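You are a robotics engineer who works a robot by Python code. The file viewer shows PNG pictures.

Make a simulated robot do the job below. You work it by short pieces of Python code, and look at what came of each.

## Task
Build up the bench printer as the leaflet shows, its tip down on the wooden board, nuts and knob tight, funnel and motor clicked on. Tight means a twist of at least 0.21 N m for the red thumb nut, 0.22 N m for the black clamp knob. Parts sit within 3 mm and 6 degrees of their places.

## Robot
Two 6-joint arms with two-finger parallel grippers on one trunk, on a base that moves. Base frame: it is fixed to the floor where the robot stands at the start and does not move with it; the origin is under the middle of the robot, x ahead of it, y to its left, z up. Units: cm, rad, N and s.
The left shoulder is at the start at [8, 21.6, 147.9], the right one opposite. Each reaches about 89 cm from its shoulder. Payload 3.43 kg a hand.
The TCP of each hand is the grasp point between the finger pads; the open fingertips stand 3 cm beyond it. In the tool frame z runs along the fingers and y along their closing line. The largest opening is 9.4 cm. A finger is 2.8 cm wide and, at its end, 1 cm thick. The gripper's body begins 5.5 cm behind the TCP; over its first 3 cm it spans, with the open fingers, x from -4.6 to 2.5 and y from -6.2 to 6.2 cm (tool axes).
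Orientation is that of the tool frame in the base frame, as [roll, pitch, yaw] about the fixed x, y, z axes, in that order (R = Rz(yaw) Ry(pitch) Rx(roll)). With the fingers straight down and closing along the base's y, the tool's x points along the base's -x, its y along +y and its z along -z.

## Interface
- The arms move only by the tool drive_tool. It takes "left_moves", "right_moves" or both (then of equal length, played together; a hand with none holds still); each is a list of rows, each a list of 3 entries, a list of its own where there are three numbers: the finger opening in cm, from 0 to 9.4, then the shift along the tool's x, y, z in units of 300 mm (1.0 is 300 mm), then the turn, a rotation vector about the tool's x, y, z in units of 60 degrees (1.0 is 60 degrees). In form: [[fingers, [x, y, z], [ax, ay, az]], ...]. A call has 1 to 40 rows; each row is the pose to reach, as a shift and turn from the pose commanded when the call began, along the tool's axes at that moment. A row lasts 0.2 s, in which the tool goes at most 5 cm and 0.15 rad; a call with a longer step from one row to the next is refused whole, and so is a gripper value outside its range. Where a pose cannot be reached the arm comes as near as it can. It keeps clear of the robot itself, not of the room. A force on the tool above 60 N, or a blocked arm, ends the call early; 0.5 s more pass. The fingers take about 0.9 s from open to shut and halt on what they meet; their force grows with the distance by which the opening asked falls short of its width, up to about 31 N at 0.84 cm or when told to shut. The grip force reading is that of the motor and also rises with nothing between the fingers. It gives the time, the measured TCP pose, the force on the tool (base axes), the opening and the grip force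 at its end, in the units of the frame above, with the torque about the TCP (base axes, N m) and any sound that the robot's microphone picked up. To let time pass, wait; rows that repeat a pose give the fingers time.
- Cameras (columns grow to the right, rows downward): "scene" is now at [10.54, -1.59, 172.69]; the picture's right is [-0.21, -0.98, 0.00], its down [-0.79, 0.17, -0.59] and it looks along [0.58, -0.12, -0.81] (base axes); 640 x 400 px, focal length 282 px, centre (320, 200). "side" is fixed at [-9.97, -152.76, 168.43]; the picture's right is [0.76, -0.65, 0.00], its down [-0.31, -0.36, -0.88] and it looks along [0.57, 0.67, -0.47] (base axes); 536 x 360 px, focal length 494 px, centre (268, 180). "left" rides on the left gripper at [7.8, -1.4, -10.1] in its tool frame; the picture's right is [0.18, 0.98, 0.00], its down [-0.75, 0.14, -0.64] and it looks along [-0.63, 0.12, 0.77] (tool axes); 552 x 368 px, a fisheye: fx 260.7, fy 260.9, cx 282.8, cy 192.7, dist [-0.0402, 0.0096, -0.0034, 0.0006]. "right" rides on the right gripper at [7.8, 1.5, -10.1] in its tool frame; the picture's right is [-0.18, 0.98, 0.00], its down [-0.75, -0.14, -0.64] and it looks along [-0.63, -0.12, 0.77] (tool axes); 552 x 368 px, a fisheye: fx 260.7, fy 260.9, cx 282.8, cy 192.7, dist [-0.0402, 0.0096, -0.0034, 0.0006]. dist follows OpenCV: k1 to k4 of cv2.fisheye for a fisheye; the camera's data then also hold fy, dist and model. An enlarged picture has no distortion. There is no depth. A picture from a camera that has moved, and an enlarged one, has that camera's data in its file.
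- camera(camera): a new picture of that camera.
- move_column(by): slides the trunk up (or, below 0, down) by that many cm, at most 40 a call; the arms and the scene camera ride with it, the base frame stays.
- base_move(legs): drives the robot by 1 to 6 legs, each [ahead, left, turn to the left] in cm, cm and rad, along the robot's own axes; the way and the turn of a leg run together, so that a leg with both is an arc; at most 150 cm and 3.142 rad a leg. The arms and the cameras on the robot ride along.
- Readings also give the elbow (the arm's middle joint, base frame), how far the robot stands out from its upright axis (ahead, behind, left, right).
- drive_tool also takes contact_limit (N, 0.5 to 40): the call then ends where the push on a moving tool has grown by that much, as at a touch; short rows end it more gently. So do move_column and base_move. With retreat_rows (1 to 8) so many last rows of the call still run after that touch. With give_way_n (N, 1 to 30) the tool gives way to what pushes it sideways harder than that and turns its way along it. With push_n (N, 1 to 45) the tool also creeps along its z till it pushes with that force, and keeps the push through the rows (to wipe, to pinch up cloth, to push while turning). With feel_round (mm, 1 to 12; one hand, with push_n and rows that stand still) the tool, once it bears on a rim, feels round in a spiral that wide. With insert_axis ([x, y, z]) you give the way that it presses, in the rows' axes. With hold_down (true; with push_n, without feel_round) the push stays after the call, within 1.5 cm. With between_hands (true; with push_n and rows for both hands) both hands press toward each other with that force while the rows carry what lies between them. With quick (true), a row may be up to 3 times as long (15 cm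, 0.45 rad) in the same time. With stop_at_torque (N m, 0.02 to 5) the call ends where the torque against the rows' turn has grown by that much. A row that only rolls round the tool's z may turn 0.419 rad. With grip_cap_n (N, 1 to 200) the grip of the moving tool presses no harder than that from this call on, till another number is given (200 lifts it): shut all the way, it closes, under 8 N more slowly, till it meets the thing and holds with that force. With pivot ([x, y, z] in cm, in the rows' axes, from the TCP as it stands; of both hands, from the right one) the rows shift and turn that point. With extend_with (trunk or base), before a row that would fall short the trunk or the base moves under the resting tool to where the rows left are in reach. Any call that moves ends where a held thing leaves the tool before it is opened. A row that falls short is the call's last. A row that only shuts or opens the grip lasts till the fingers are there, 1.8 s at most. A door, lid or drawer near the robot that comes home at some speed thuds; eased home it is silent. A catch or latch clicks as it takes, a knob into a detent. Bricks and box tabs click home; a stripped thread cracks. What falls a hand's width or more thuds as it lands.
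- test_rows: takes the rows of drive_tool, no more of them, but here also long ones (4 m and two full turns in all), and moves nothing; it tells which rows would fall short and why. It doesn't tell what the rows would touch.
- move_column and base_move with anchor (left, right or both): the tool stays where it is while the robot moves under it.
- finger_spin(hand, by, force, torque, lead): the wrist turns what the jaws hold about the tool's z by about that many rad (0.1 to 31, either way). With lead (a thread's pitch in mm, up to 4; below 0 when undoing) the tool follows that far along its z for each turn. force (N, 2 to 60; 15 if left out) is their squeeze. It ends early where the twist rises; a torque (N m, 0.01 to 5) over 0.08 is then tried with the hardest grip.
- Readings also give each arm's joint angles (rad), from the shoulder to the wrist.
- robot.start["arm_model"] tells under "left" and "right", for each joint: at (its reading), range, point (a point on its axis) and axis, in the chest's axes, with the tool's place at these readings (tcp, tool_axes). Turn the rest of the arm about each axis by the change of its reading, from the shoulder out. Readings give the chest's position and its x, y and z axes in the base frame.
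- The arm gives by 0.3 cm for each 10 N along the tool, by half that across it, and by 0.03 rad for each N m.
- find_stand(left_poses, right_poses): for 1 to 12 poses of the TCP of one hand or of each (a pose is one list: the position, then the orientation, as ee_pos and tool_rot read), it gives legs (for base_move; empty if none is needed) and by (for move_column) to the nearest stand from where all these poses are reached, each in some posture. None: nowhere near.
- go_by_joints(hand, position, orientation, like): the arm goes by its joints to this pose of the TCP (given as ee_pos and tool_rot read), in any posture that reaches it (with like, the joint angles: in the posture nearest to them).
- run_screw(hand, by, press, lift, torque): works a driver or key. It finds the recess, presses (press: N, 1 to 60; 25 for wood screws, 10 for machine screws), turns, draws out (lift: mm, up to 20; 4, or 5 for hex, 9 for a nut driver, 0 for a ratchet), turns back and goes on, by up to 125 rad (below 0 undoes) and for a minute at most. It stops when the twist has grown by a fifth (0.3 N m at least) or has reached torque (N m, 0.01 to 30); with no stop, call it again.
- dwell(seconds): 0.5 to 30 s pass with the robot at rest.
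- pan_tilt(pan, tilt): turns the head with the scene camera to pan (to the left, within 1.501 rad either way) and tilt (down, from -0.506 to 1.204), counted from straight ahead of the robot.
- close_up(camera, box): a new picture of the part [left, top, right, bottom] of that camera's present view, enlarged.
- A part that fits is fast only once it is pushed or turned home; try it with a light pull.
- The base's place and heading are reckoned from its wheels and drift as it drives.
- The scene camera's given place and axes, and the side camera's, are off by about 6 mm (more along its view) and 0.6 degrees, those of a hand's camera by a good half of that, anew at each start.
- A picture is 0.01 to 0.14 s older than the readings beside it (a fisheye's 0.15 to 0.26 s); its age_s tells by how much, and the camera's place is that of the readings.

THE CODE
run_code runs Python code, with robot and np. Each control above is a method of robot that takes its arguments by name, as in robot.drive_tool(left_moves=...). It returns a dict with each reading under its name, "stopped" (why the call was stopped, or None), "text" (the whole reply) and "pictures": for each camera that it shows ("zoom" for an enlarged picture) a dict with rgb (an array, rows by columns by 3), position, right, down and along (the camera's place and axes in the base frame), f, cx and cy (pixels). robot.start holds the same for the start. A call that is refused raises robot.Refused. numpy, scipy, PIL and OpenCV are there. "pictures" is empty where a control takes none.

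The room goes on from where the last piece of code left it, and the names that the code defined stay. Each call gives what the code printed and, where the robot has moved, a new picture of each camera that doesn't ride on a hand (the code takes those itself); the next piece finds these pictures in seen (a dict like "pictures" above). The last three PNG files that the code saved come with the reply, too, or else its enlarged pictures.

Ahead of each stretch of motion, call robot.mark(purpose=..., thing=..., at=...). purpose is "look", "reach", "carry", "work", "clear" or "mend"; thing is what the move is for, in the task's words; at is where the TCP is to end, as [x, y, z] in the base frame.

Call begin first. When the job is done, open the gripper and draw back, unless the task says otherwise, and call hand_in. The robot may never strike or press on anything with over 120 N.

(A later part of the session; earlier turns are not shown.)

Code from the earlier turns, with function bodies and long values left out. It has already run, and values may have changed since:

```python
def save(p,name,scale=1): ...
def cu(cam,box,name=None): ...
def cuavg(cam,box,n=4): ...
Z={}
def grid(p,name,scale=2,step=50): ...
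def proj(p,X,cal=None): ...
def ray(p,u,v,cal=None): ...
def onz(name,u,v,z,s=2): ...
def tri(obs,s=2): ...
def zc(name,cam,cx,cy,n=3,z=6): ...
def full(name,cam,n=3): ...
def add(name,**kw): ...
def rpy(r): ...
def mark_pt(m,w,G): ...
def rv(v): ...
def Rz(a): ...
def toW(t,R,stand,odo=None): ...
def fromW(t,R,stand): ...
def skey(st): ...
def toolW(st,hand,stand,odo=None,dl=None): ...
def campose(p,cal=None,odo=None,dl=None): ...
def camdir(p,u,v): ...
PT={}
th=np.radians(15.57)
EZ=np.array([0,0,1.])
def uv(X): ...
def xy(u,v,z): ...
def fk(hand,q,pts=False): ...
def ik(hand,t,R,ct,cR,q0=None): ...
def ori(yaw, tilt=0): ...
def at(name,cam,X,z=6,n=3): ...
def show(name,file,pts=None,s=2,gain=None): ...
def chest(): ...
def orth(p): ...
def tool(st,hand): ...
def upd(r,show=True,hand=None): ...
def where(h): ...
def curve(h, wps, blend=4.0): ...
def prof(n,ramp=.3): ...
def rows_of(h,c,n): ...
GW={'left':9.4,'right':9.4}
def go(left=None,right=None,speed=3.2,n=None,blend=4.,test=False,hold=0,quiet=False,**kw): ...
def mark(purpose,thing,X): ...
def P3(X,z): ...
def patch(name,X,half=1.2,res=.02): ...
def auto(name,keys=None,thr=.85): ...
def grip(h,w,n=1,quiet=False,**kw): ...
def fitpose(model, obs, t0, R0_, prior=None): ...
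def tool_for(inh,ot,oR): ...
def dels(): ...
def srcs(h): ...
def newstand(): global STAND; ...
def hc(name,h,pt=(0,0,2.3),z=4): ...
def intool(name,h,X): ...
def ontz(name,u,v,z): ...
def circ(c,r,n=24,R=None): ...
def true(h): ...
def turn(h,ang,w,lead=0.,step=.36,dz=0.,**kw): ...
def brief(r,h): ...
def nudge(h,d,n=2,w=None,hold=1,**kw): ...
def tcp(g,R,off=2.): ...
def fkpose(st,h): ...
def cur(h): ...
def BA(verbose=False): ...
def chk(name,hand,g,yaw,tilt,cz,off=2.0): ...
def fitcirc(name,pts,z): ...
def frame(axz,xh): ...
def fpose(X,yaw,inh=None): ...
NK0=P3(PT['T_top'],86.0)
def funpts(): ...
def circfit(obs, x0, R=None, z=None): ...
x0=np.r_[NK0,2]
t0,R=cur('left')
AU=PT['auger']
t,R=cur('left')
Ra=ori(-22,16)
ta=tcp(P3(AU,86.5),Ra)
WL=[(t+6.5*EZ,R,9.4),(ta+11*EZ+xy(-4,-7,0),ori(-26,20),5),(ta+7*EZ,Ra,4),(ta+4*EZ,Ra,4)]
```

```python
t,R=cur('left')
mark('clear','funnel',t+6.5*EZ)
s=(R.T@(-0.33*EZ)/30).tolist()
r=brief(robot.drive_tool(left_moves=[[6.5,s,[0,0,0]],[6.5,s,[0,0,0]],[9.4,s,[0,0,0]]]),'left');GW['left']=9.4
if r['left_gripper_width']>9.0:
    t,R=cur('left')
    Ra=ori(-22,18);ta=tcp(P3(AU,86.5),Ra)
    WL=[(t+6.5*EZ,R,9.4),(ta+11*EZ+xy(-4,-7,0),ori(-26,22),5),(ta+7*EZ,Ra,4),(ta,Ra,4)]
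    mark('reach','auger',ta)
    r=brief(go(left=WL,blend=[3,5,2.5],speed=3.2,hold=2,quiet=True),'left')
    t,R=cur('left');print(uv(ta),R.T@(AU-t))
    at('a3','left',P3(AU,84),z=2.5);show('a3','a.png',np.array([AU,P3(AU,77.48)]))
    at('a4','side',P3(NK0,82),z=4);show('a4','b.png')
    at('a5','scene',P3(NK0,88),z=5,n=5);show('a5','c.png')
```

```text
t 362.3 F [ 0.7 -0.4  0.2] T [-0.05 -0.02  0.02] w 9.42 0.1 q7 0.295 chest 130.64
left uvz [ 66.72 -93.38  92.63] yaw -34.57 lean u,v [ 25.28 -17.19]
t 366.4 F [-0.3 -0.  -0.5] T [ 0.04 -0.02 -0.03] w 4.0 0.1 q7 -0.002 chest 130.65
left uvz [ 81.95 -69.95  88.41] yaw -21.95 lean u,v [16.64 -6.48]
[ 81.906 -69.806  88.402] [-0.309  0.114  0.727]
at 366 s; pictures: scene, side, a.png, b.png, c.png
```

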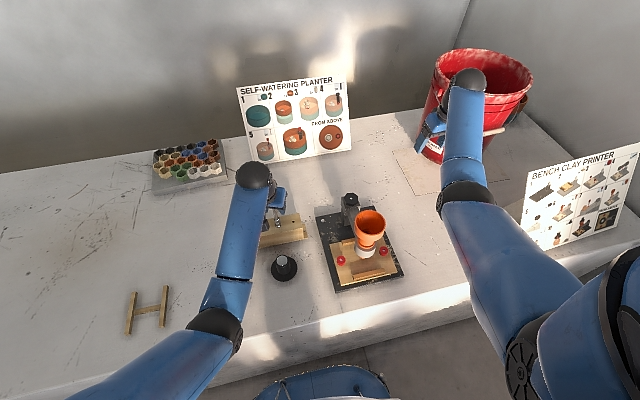

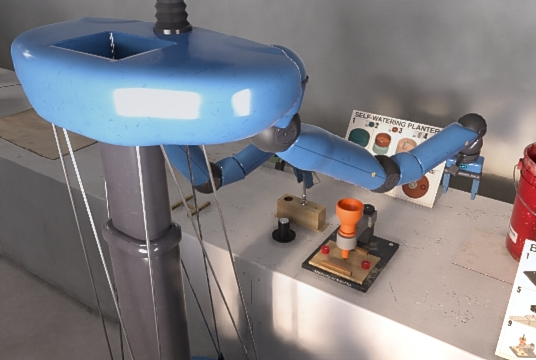

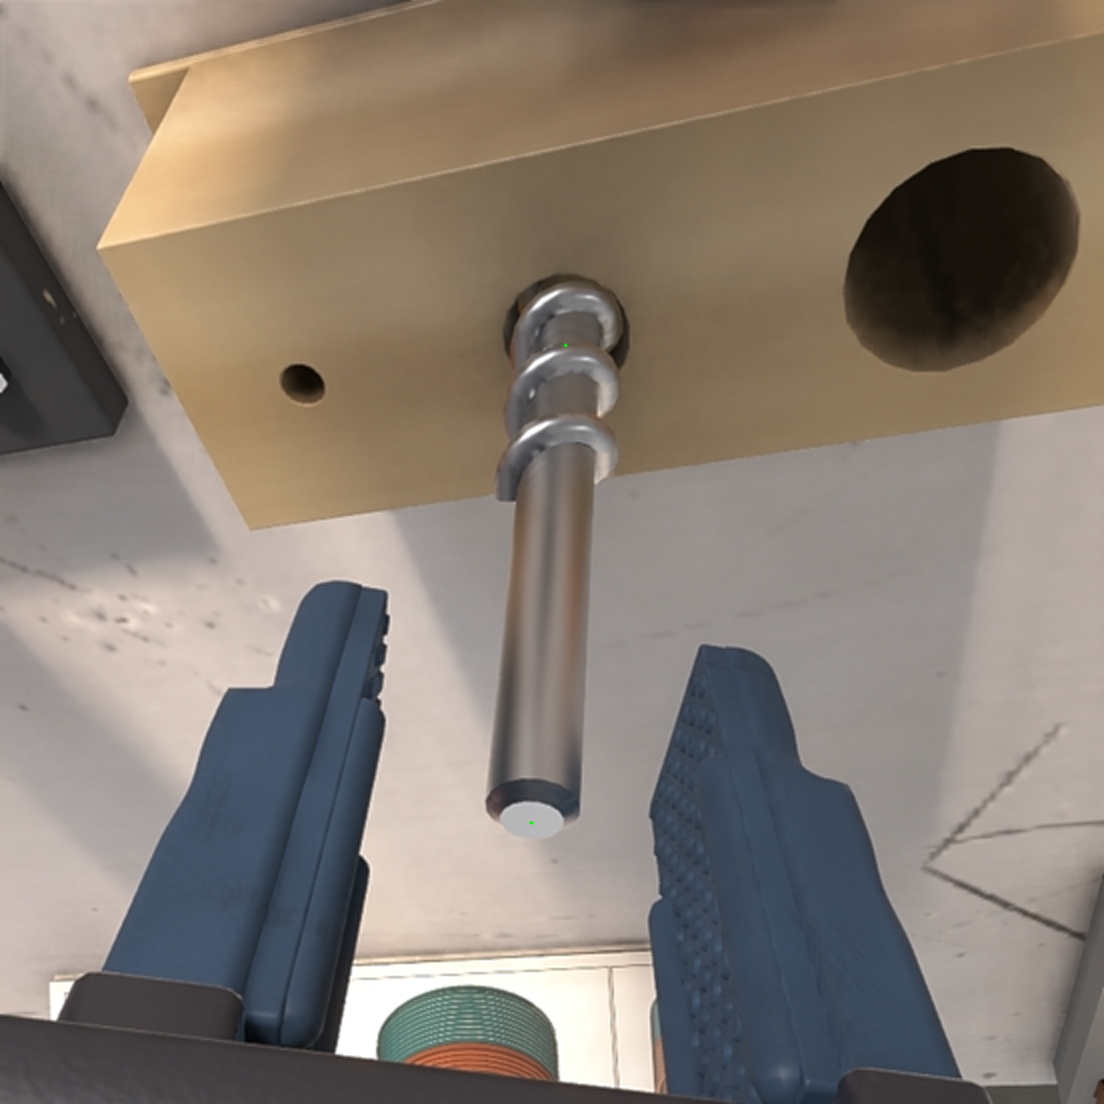

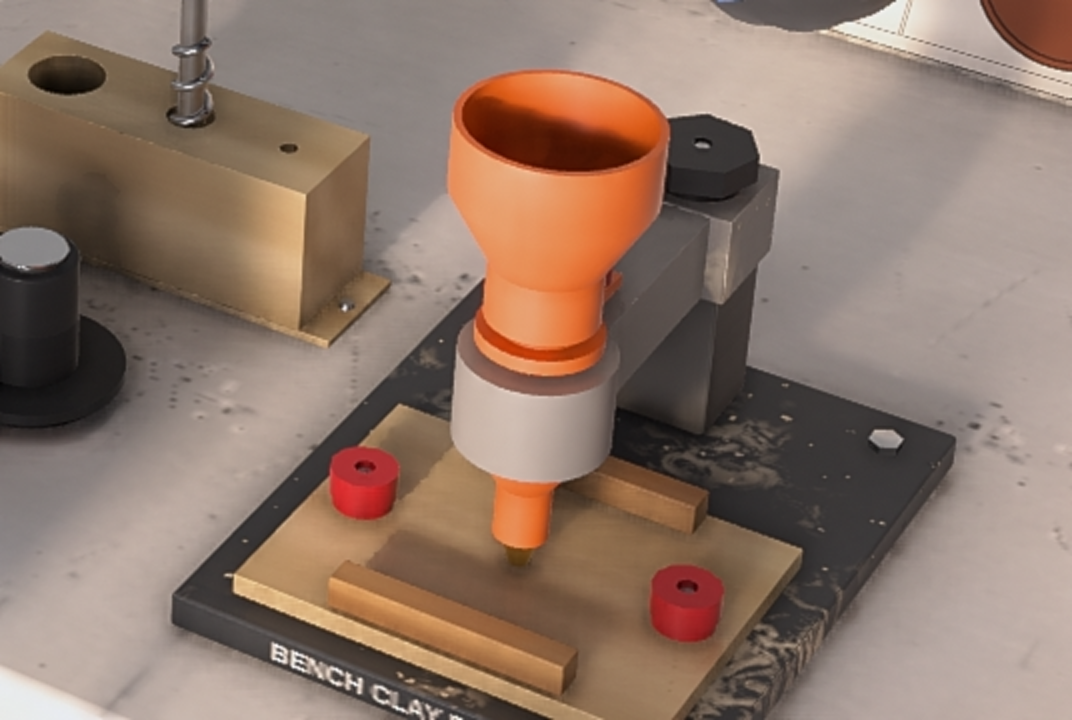

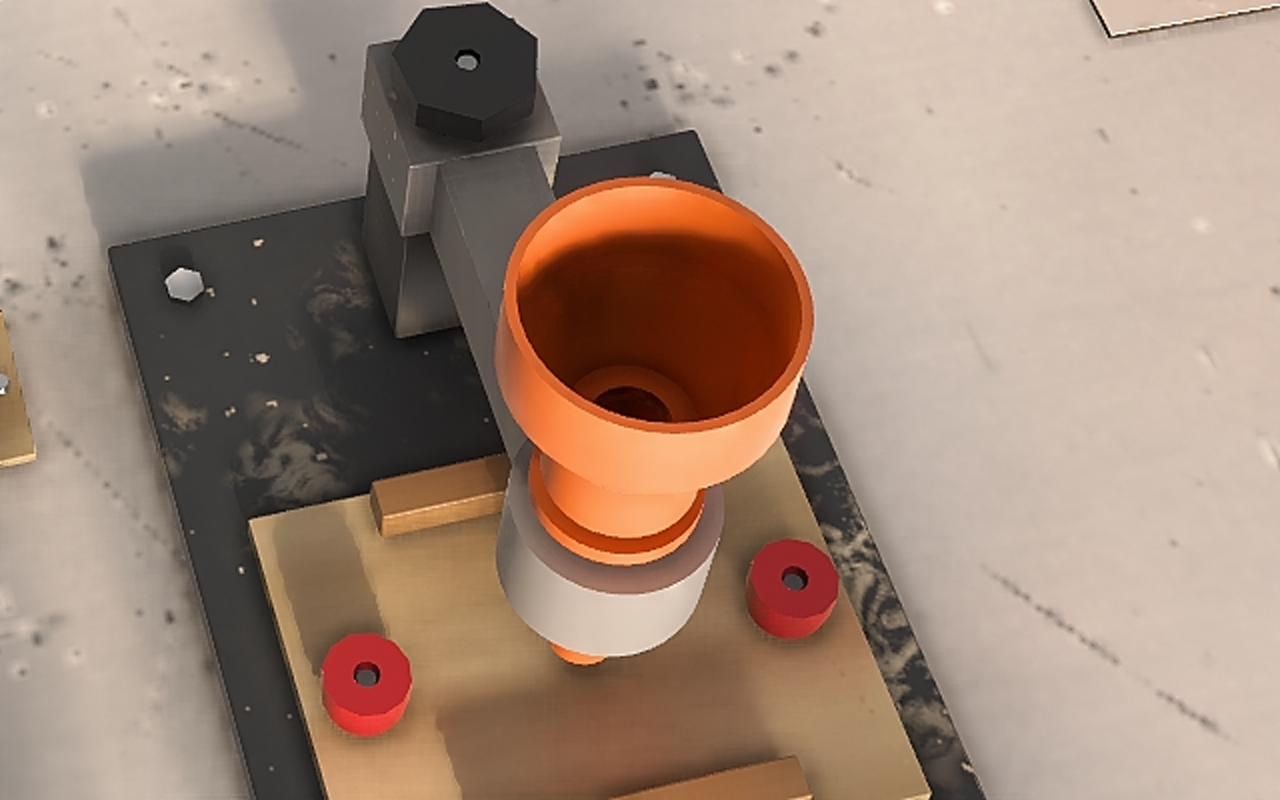

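```python
rim={'a5':(2,[(504,295),(518,243),(560,199),(610,180),(650,177),(700,184),(760,216),(800,263),(815,320),(802,373),(760,413),(700,432),(660,433),(600,420),(545,383),(514,338)]),
     'a4':(2,[(455,112),(475,87),(520,72),(560,70),(610,78),(650,98),(670,128),(655,155),(610,173),(570,175),(520,168),(475,146)])}
FR,_=circfit(rim,np.r_[P3(NK0,92.5),4])
s=[0,0.1/30,0]
r=brief(robot.drive_tool(left_moves=[[2.6,s,[0,0,0]],[0,s,[0,0,0]],[0,s,[0,0,0]]]),'left');GW['left']=0
at('a6','left',P3(AU,84),z=2.5);show('a6','a.png',np.array([AU,P3(AU,77.48)]))
at('a7','side',P3(AU,82),z=6);show('a7','b.png',np.array([AU,P3(AU,77.48),P3(AU,84)]))
```

```text
centre [ 67.774 -94.025  92.562] R 3.937 rms 0.069
t 367.5 F [0.3 0.1 0.8] T [-0.02  0.01 -0.01] w 1.11 30.9 q7 -0.003 chest 130.65
left uvz [ 81.94 -69.85  88.49] yaw -21.92 lean u,v [16.66 -6.55]
at 368 s; pictures: scene, side, a.png, b.png
```

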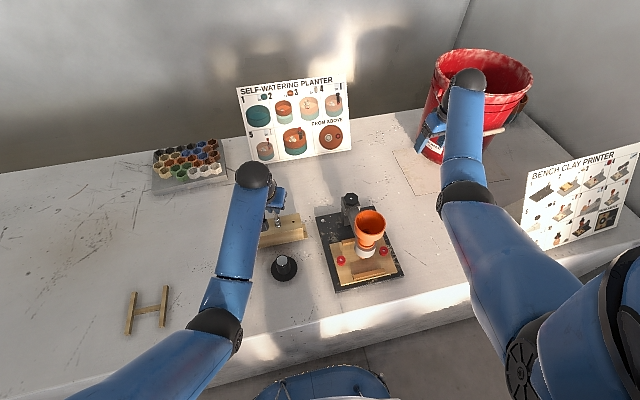

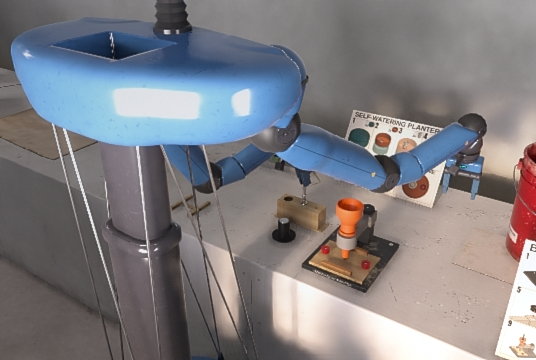

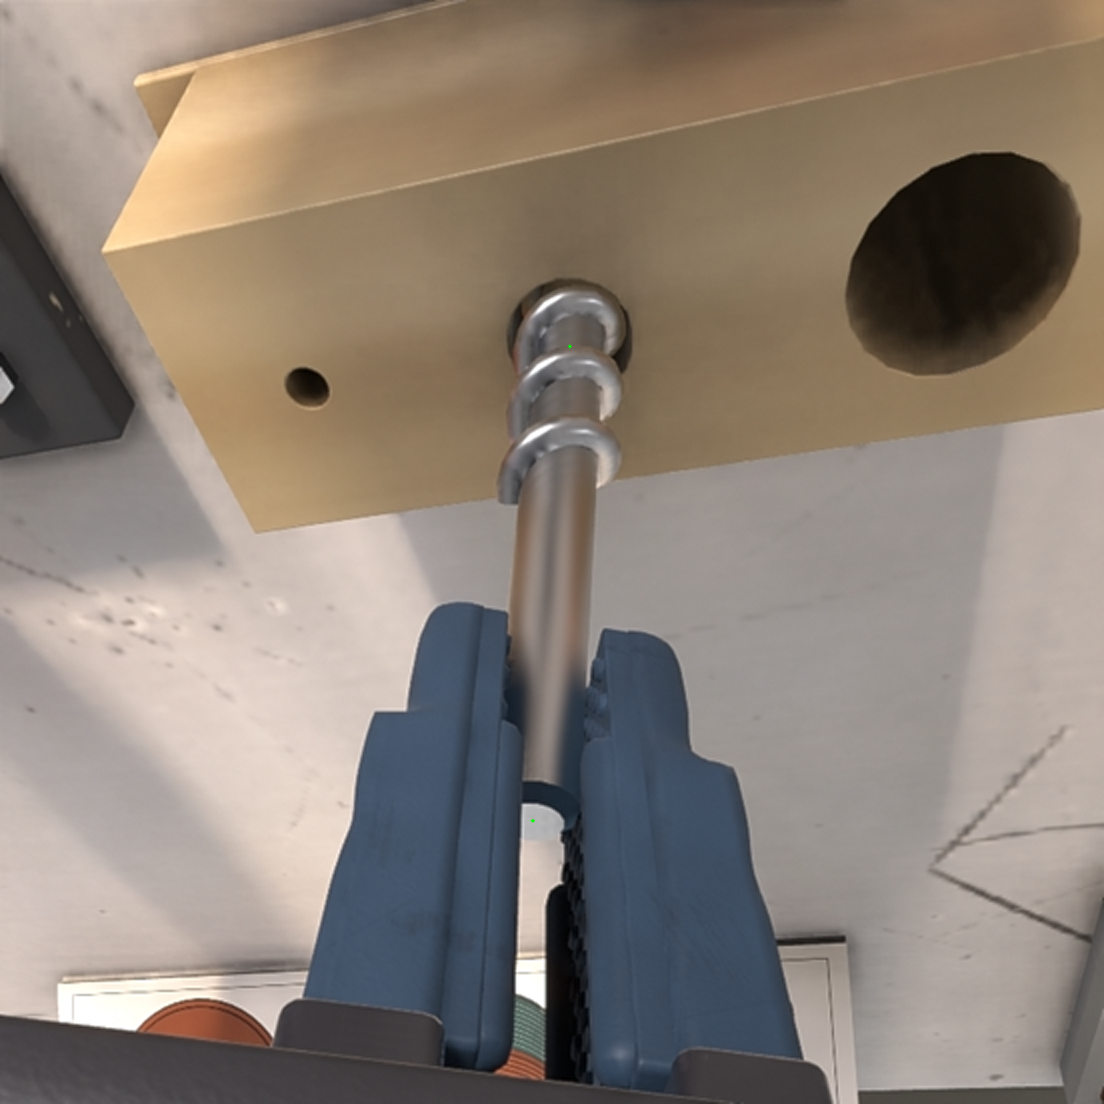

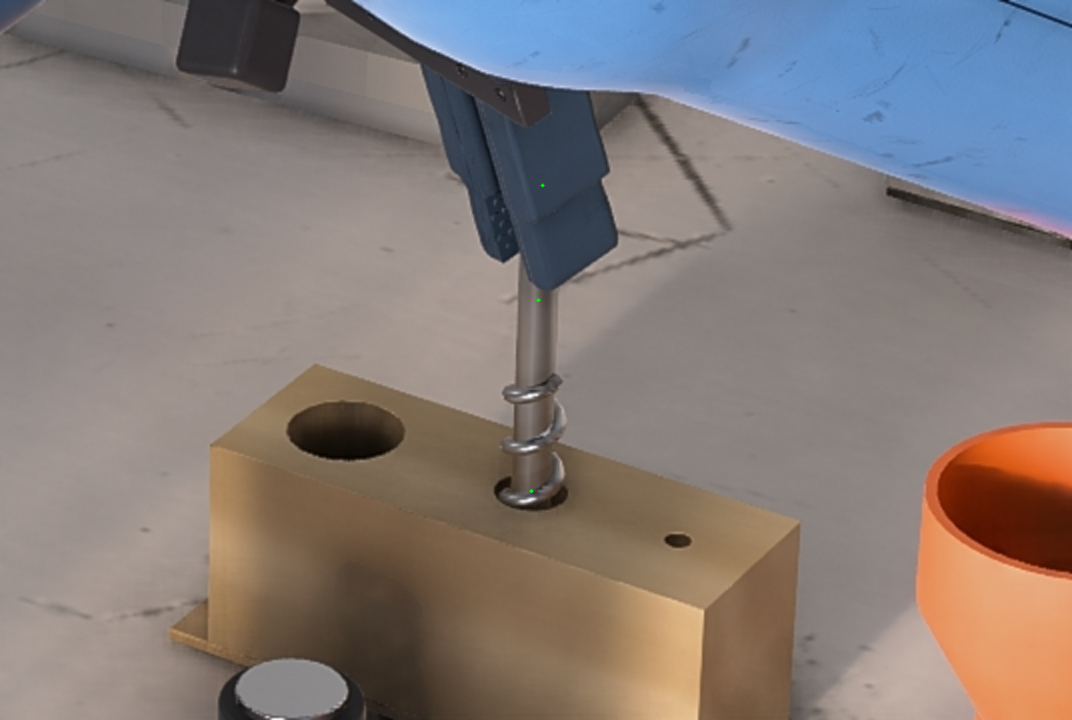

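```python
t,R=cur('left');AT=R.T@(AU-t);AX=R.T@EZ;print(AT,AX)
mark('carry','auger',P3(NK0,95))
r=brief(robot.move_column(by=16),'left')
t,R=cur('left');top=t+R@AT;ap=np.array([top-(R@AX)*k for k in (0,5,10,15,16,17,17.5)])
at('a8','left',ap[3],z=4);show('a8','a.png',ap)
at('a9','side',ap[2],z=5,n=5);show('a9','b.png',ap)
```

```text
[-0.331  0.021  0.817] [-0.309  0.001 -0.951]
t 370.1 F [-0.4  0.3 -1.7] T [ 0.02 -0.01  0.03] w 1.11 31.3 q7 -0.003 chest 146.48
left uvz [ 82.06 -69.99 104.41] yaw -21.98 lean u,v [16.53 -6.44]
at 370 s; pictures: scene, side, a.png, b.png
```

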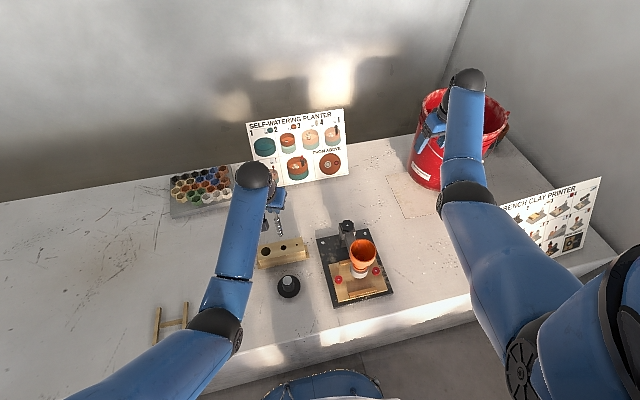

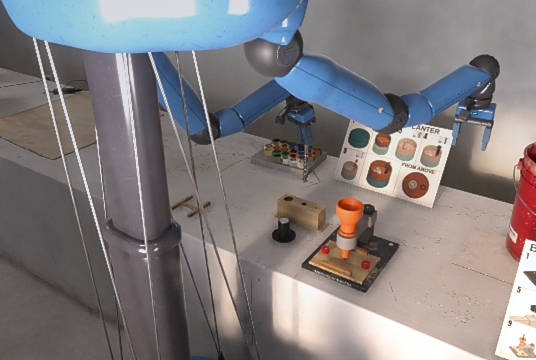

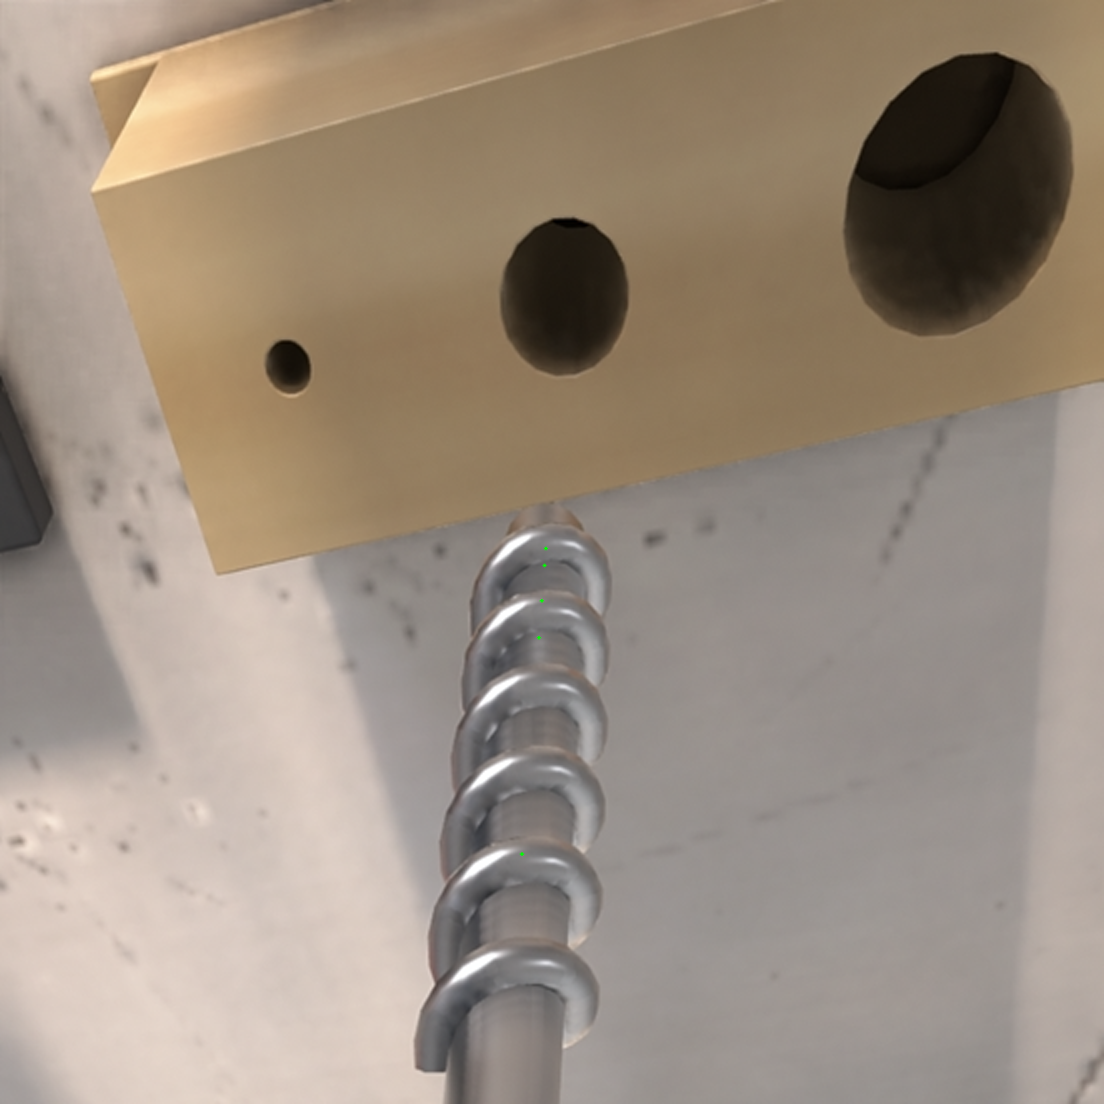

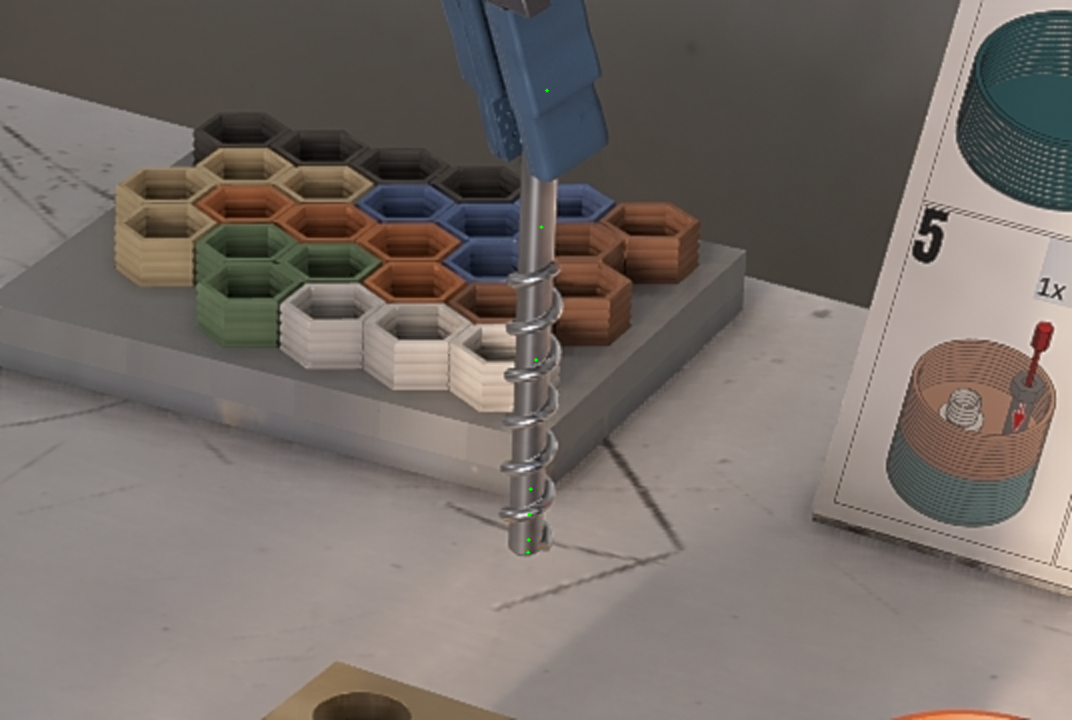

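```python
INA=(AT-AX*17.3,frame(AX,np.array([-1.,0,0])))
TH=xy(67.6,-94.04,86.4)
W=[(*fpose(xy(78,-78,94.3),-29,INA),0),(*fpose(P3(TH,95),-42,INA),0),(*fpose(P3(TH,87.8),-42,INA),0)]
C=curve('left',W,[5,2.5]);rows,_=rows_of('left',C,20);tt=robot.test_rows(left_moves=rows)['text'];print(tt)
if tt.startswith('every row'):
    r=brief(go(left=W,blend=[5,2.5],speed=2.6,hold=2,quiet=True),'left')
    def augpts():
        t,R=cur('left');return np.array([t+R@(INA[0]+INA[1][:,2]*k) for k in (0,5,10,14,17.3)])
    ap=augpts();print(uv(ap[0]),uv(ap[-1]))
    newstand()
    at('b0','left',ap[0],z=2.2);at('b1','left',ap[0],z=6,n=5);at('b2','side',ap[1],z=5,n=5);at('b3','scene',ap[0],z=6,n=5)
    show('b1','a.png',np.vstack([ap,circ(TH,1.1,16)]),gain=.7);show('b2','b.png',ap);show('b3','c.png',ap)
```

```text
every row is in reach
t 374.3 F [-0.3 -0.6 -2.2] T [ 0.    0.05 -0.01] w 1.11 31.1 q7 0.148 chest 146.49
left uvz [ 67.14 -93.67 105.9 ] yaw -42.01 lean u,v [ 13.46 -12.  ]
[ 67.624 -94.076  87.93 ] [ 67.575 -94.035 105.23 ]
at 374 s; pictures: scene, side, a.png, b.png, c.png
```

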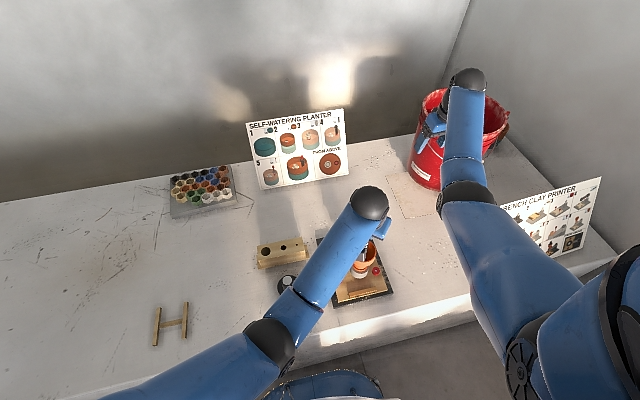

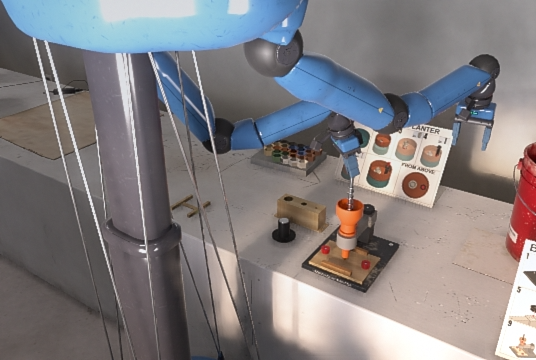

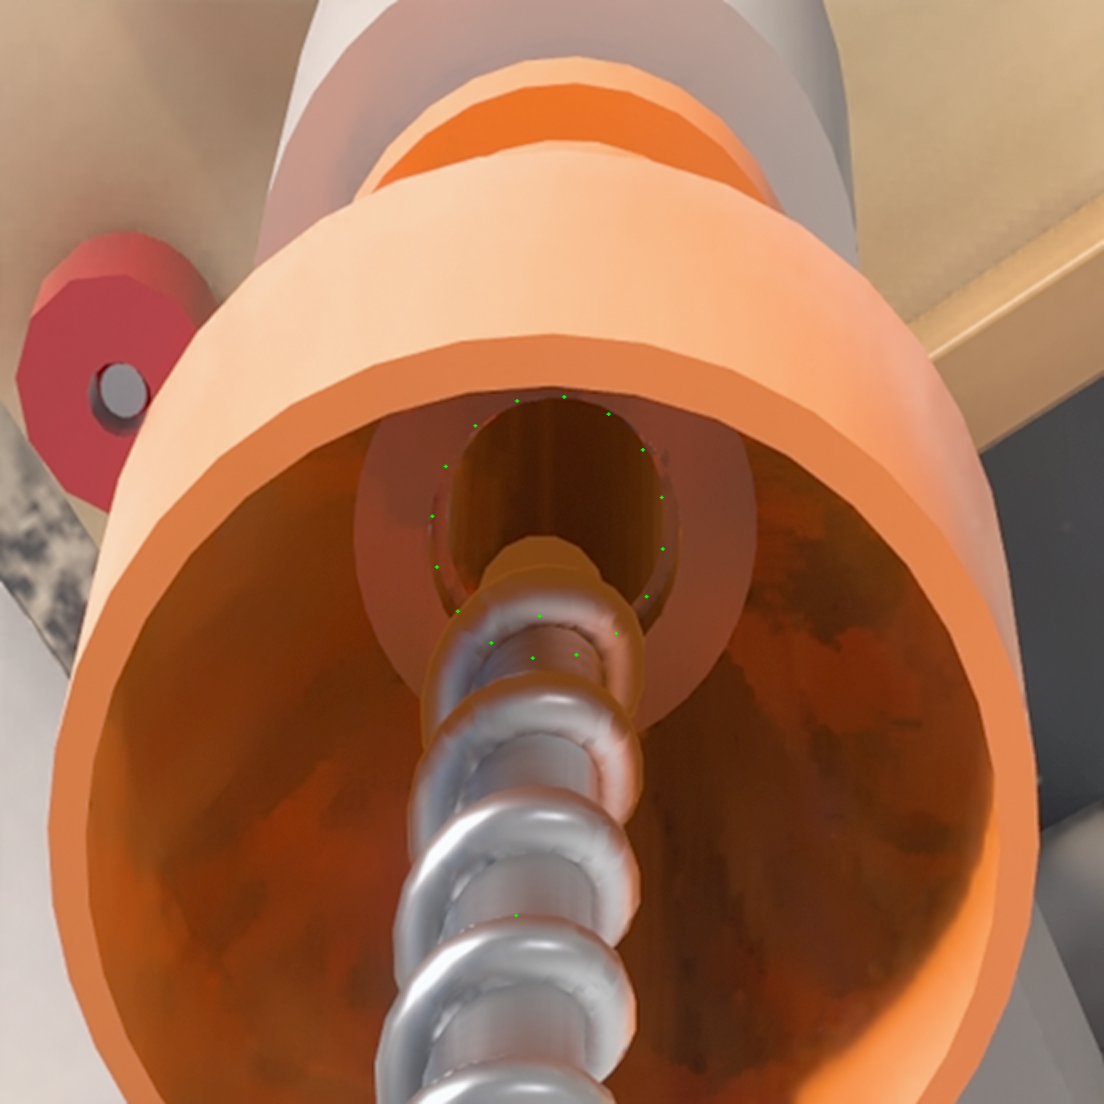

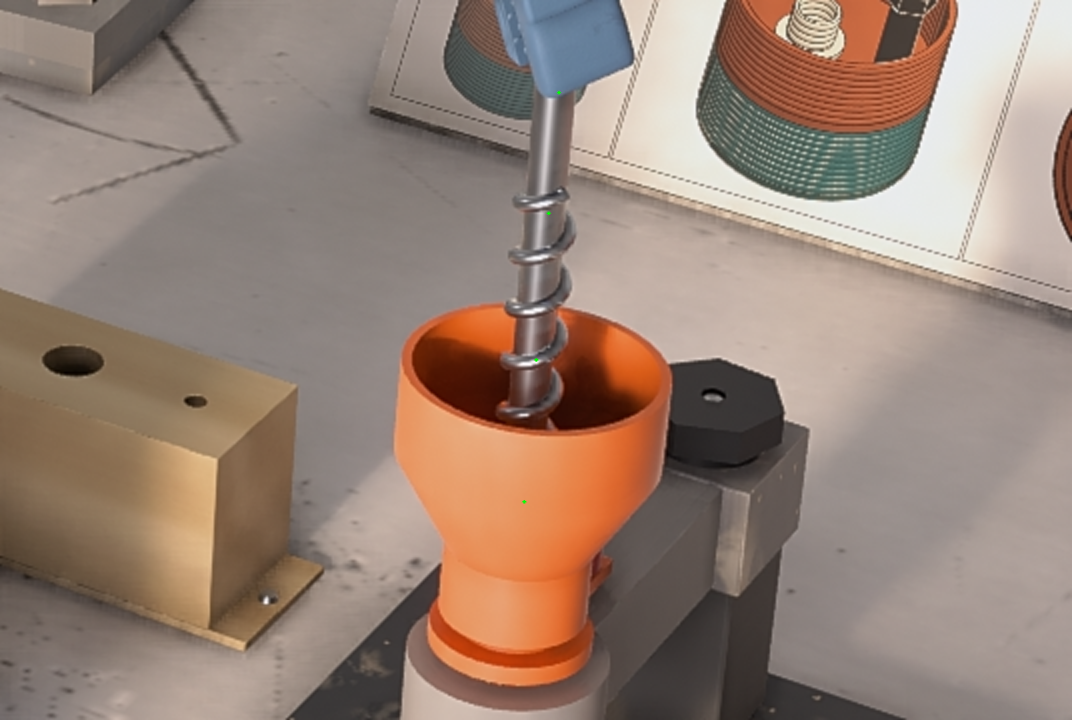

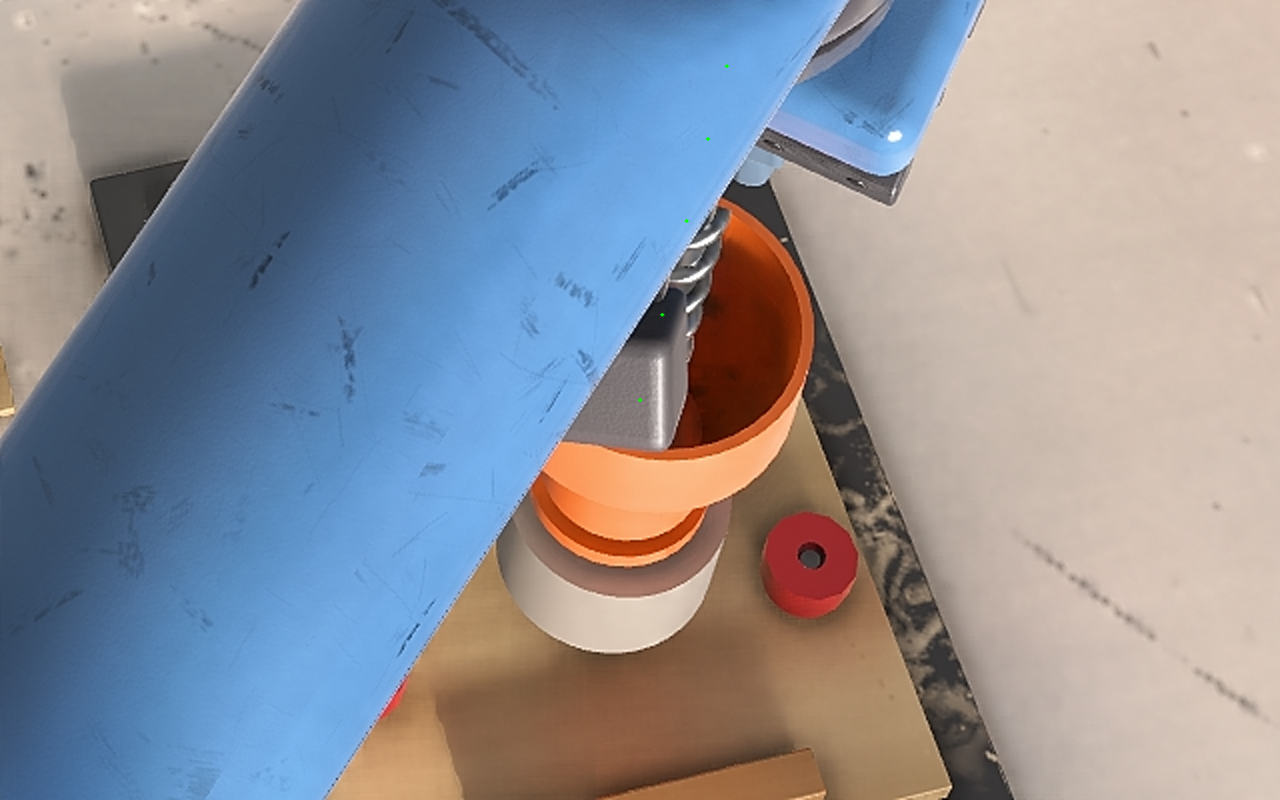

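```python
bo,_=circfit({'b1':(2,[(447,515),(455,465),(480,425),(520,402),(560,397),(605,410),(640,445),(660,490),(664,530),(650,590),(455,570)])},x0,z=86.0)
le,_=circfit({'b1':(2,[(354,520),(362,460),(382,415),(360,600),(385,665),(420,708),(742,435),(757,520),(748,600),(718,668),(680,710),(645,733)])},x0,z=86.3)
ri,_=circfit({'b1':(2,[(48,830),(57,735),(88,625),(140,530),(205,462),(290,402),(370,365),(460,342),(555,334),(665,345),(765,385),(860,440),(935,520),(992,620),(1027,720),(1040,830),(1025,950),(990,1050),(55,920),(85,1030)])},x0,z=92.5)
circfit({'b1':(2,[(380,185),(420,143),(470,108),(525,88),(580,84),(635,92),(685,115),(730,150),(765,197)])},x0,z=83.5,R=2.49)
tp,_=circfit({'b1':(2,[(489,563),(505,546),(530,536),(555,536),(580,548),(595,567)])},x0,z=87.93,R=.58)
print(uv(onz('b1',121,398,74.17)),uv(PT['N_R']))
# side camera: sideways place of shaft, rim, socket, flange
for nm,X,px in (('shaft14',ap[3],553.5),('shaft10',ap[2],544),('shaft5',ap[1],533),('rim',P3(TH,92.5),537),('sock',P3(TH,85),516),('flange',P3(TH,83.5),511)):
    print(nm,(proj(Z['b2'],P3(TH,X[2]))*2).round(1),px)
```

```text
centre [ 67.717 -94.055  86.   ] R 1.055 rms 0.017
centre [ 67.772 -94.083  86.3  ] R 1.935 rms 0.012
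centre [ 67.905 -94.062  92.5  ] R 4.039 rms 0.015
centre [ 67.648 -93.994  83.5  ] R 2.49 rms 0.005
centre [ 67.555 -94.026  87.93 ] R 0.58 rms 0.003
[  67.442 -101.091   74.17 ] [  67.474 -101.037   74.166]
shaft14 [559.1  92.4] 553.5
shaft10 [548.4 213.2] 544
shaft5 [535.5 359.8] 533
rim [534.4 372.2] 537
sock [515.8 582.9] 516
flange [512.2 623.9] 511
at 374 s; pictures: none, as the robot has not moved
```

```python
tip=augpts()[0];up=xy(0.016,-0.006,1);up/=np.linalg.norm(up)
Ro=frame(up,Rz(th+np.radians(-42))[:,0])
p1=P3(tip+xy(0.14,-0.01,0),86.9);p2=p1-up*12.2
W=[(*tool_for(INA,p1,Ro),0),(*tool_for(INA,p2,Ro),0)]
r=brief(go(left=W,blend=0.4,n=22,hold=1,quiet=True,contact_limit=4),'left')
ap=augpts();print(uv(ap[0]),uv(ap[-1]))
at('b4','left',P3(TH,90),z=2);at('b5','side',P3(TH,88),z=5)
show('b4','a.png',ap,gain=.8);show('b5','b.png',ap)
```

```text
t 379.7 F [ 0.2  0.  -0.4] T [ 0.02  0.02 -0.05] w 1.11 30.8 q7 0.157 chest 146.49
left uvz [ 67.41 -93.77  95.6 ] yaw -42.04 lean u,v [ 12.36 -11.67]
  > stopped in row 17 (left hand): the force on the tool changed by as much as was asked; the commanded pose now lies on the row's line, as far along as the tool got
[ 67.54  -94.063  77.623] [ 67.83  -94.126  94.92 ]
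at 380 s; pictures: scene, side, a.png, b.png
```

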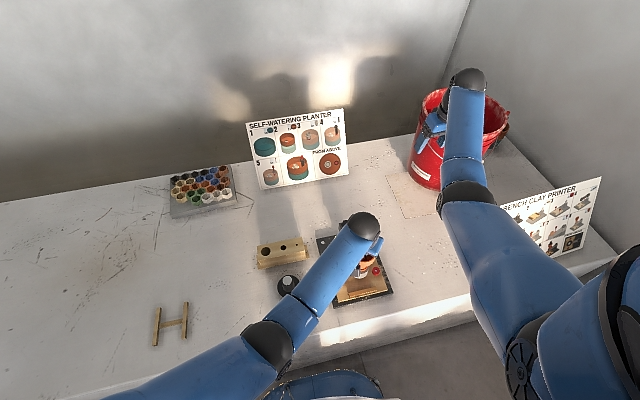

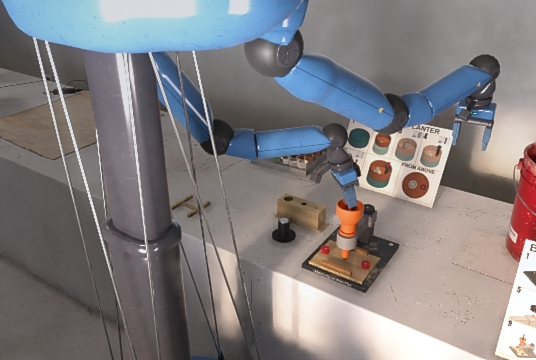

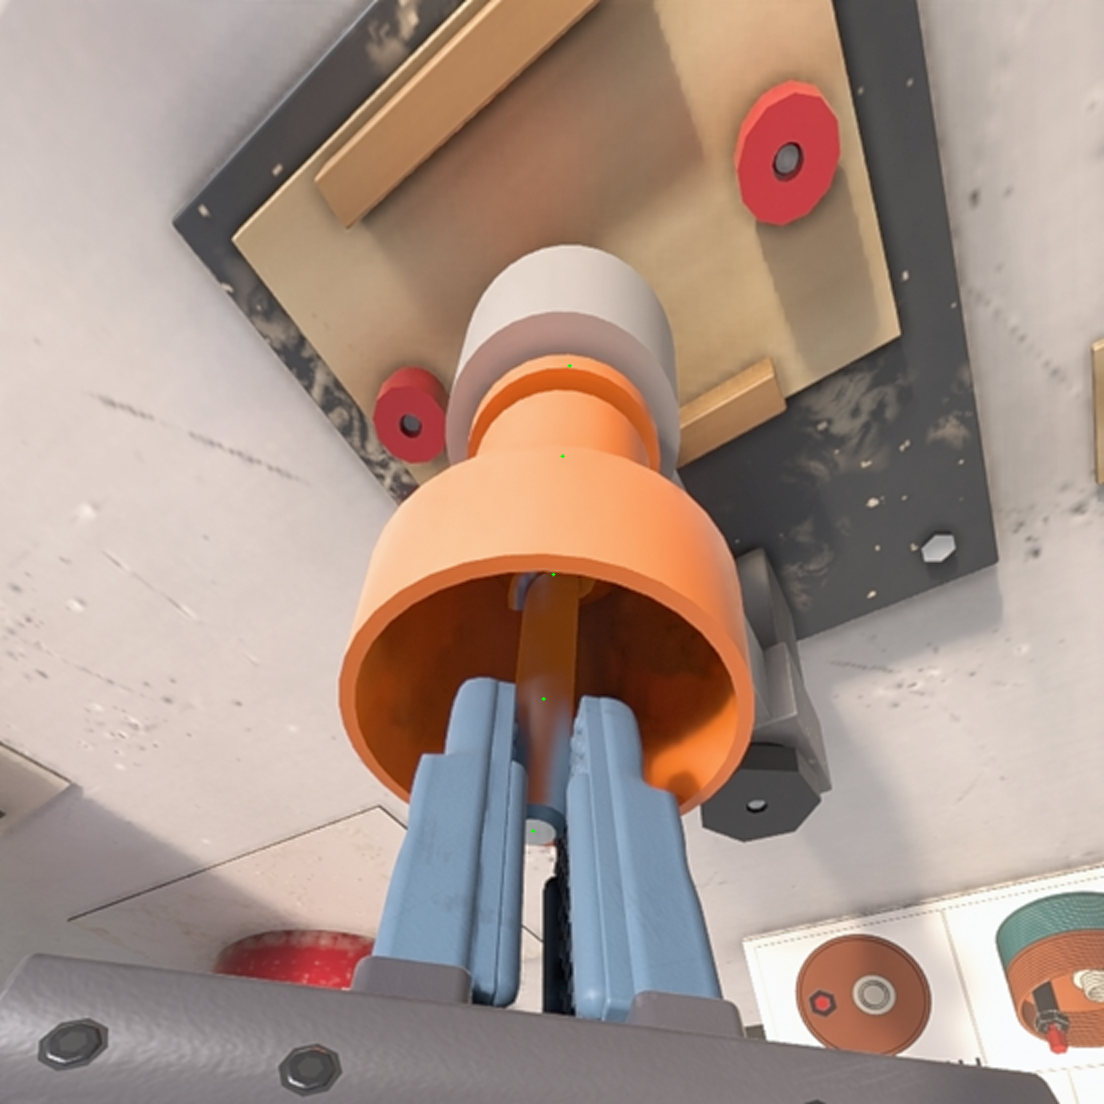

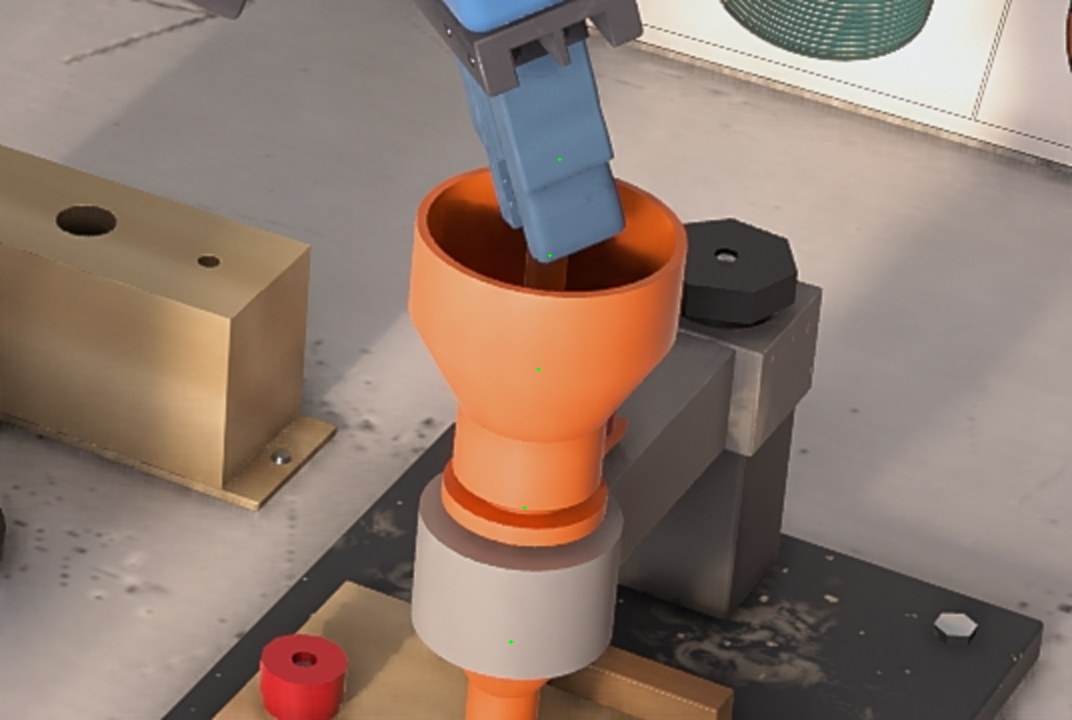

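```python
MO=PT['motor'];print(uv(MO))
mp=np.vstack([[MO],circ(P3(MO,76.45),2,16),circ(P3(MO,70.9),4,24)])
at('m1','side',P3(MO,73),z=9,n=5);show('m1','a.png',mp,gain=.55)
at('m2','scene',P3(MO,73),z=6,n=5);show('m2','b.png',mp,gain=.55)
t,R=cur('left')
Rm=ori(-26,25);tm=tcp(P3(MO,75.1),Rm)
WL=[(t+5.5*EZ,R,2.6),(P3(tm,99)+xy(-1,-8,0),ori(-31,22),6.5),(tm+8*EZ,Rm,7),(tm,Rm,7)]
go(left=WL,blend=[2.5,8,3],speed=3.4,hold=2,test=True)
chk('mot over','left',(67.8,-94,101.5),-42,25,146.5)
```

```text
[ 70.224 -69.355  76.838]
left 17 rows; ik err 0.0 margin 0.46 elbow z 110.0 q [-0.45  0.11  0.    1.08 -0.01 -0.75  0.02]
every row is in reach
mot over    left  cz146.5 err0.00 marg0.53 [-0.87  0.42  1.49 -0.07 -1.48  0.16] elbow [ 41. -63. 115.] wrist [ 61. -88. 122.]
at 380 s; pictures: scene, side, a.png, b.png
```

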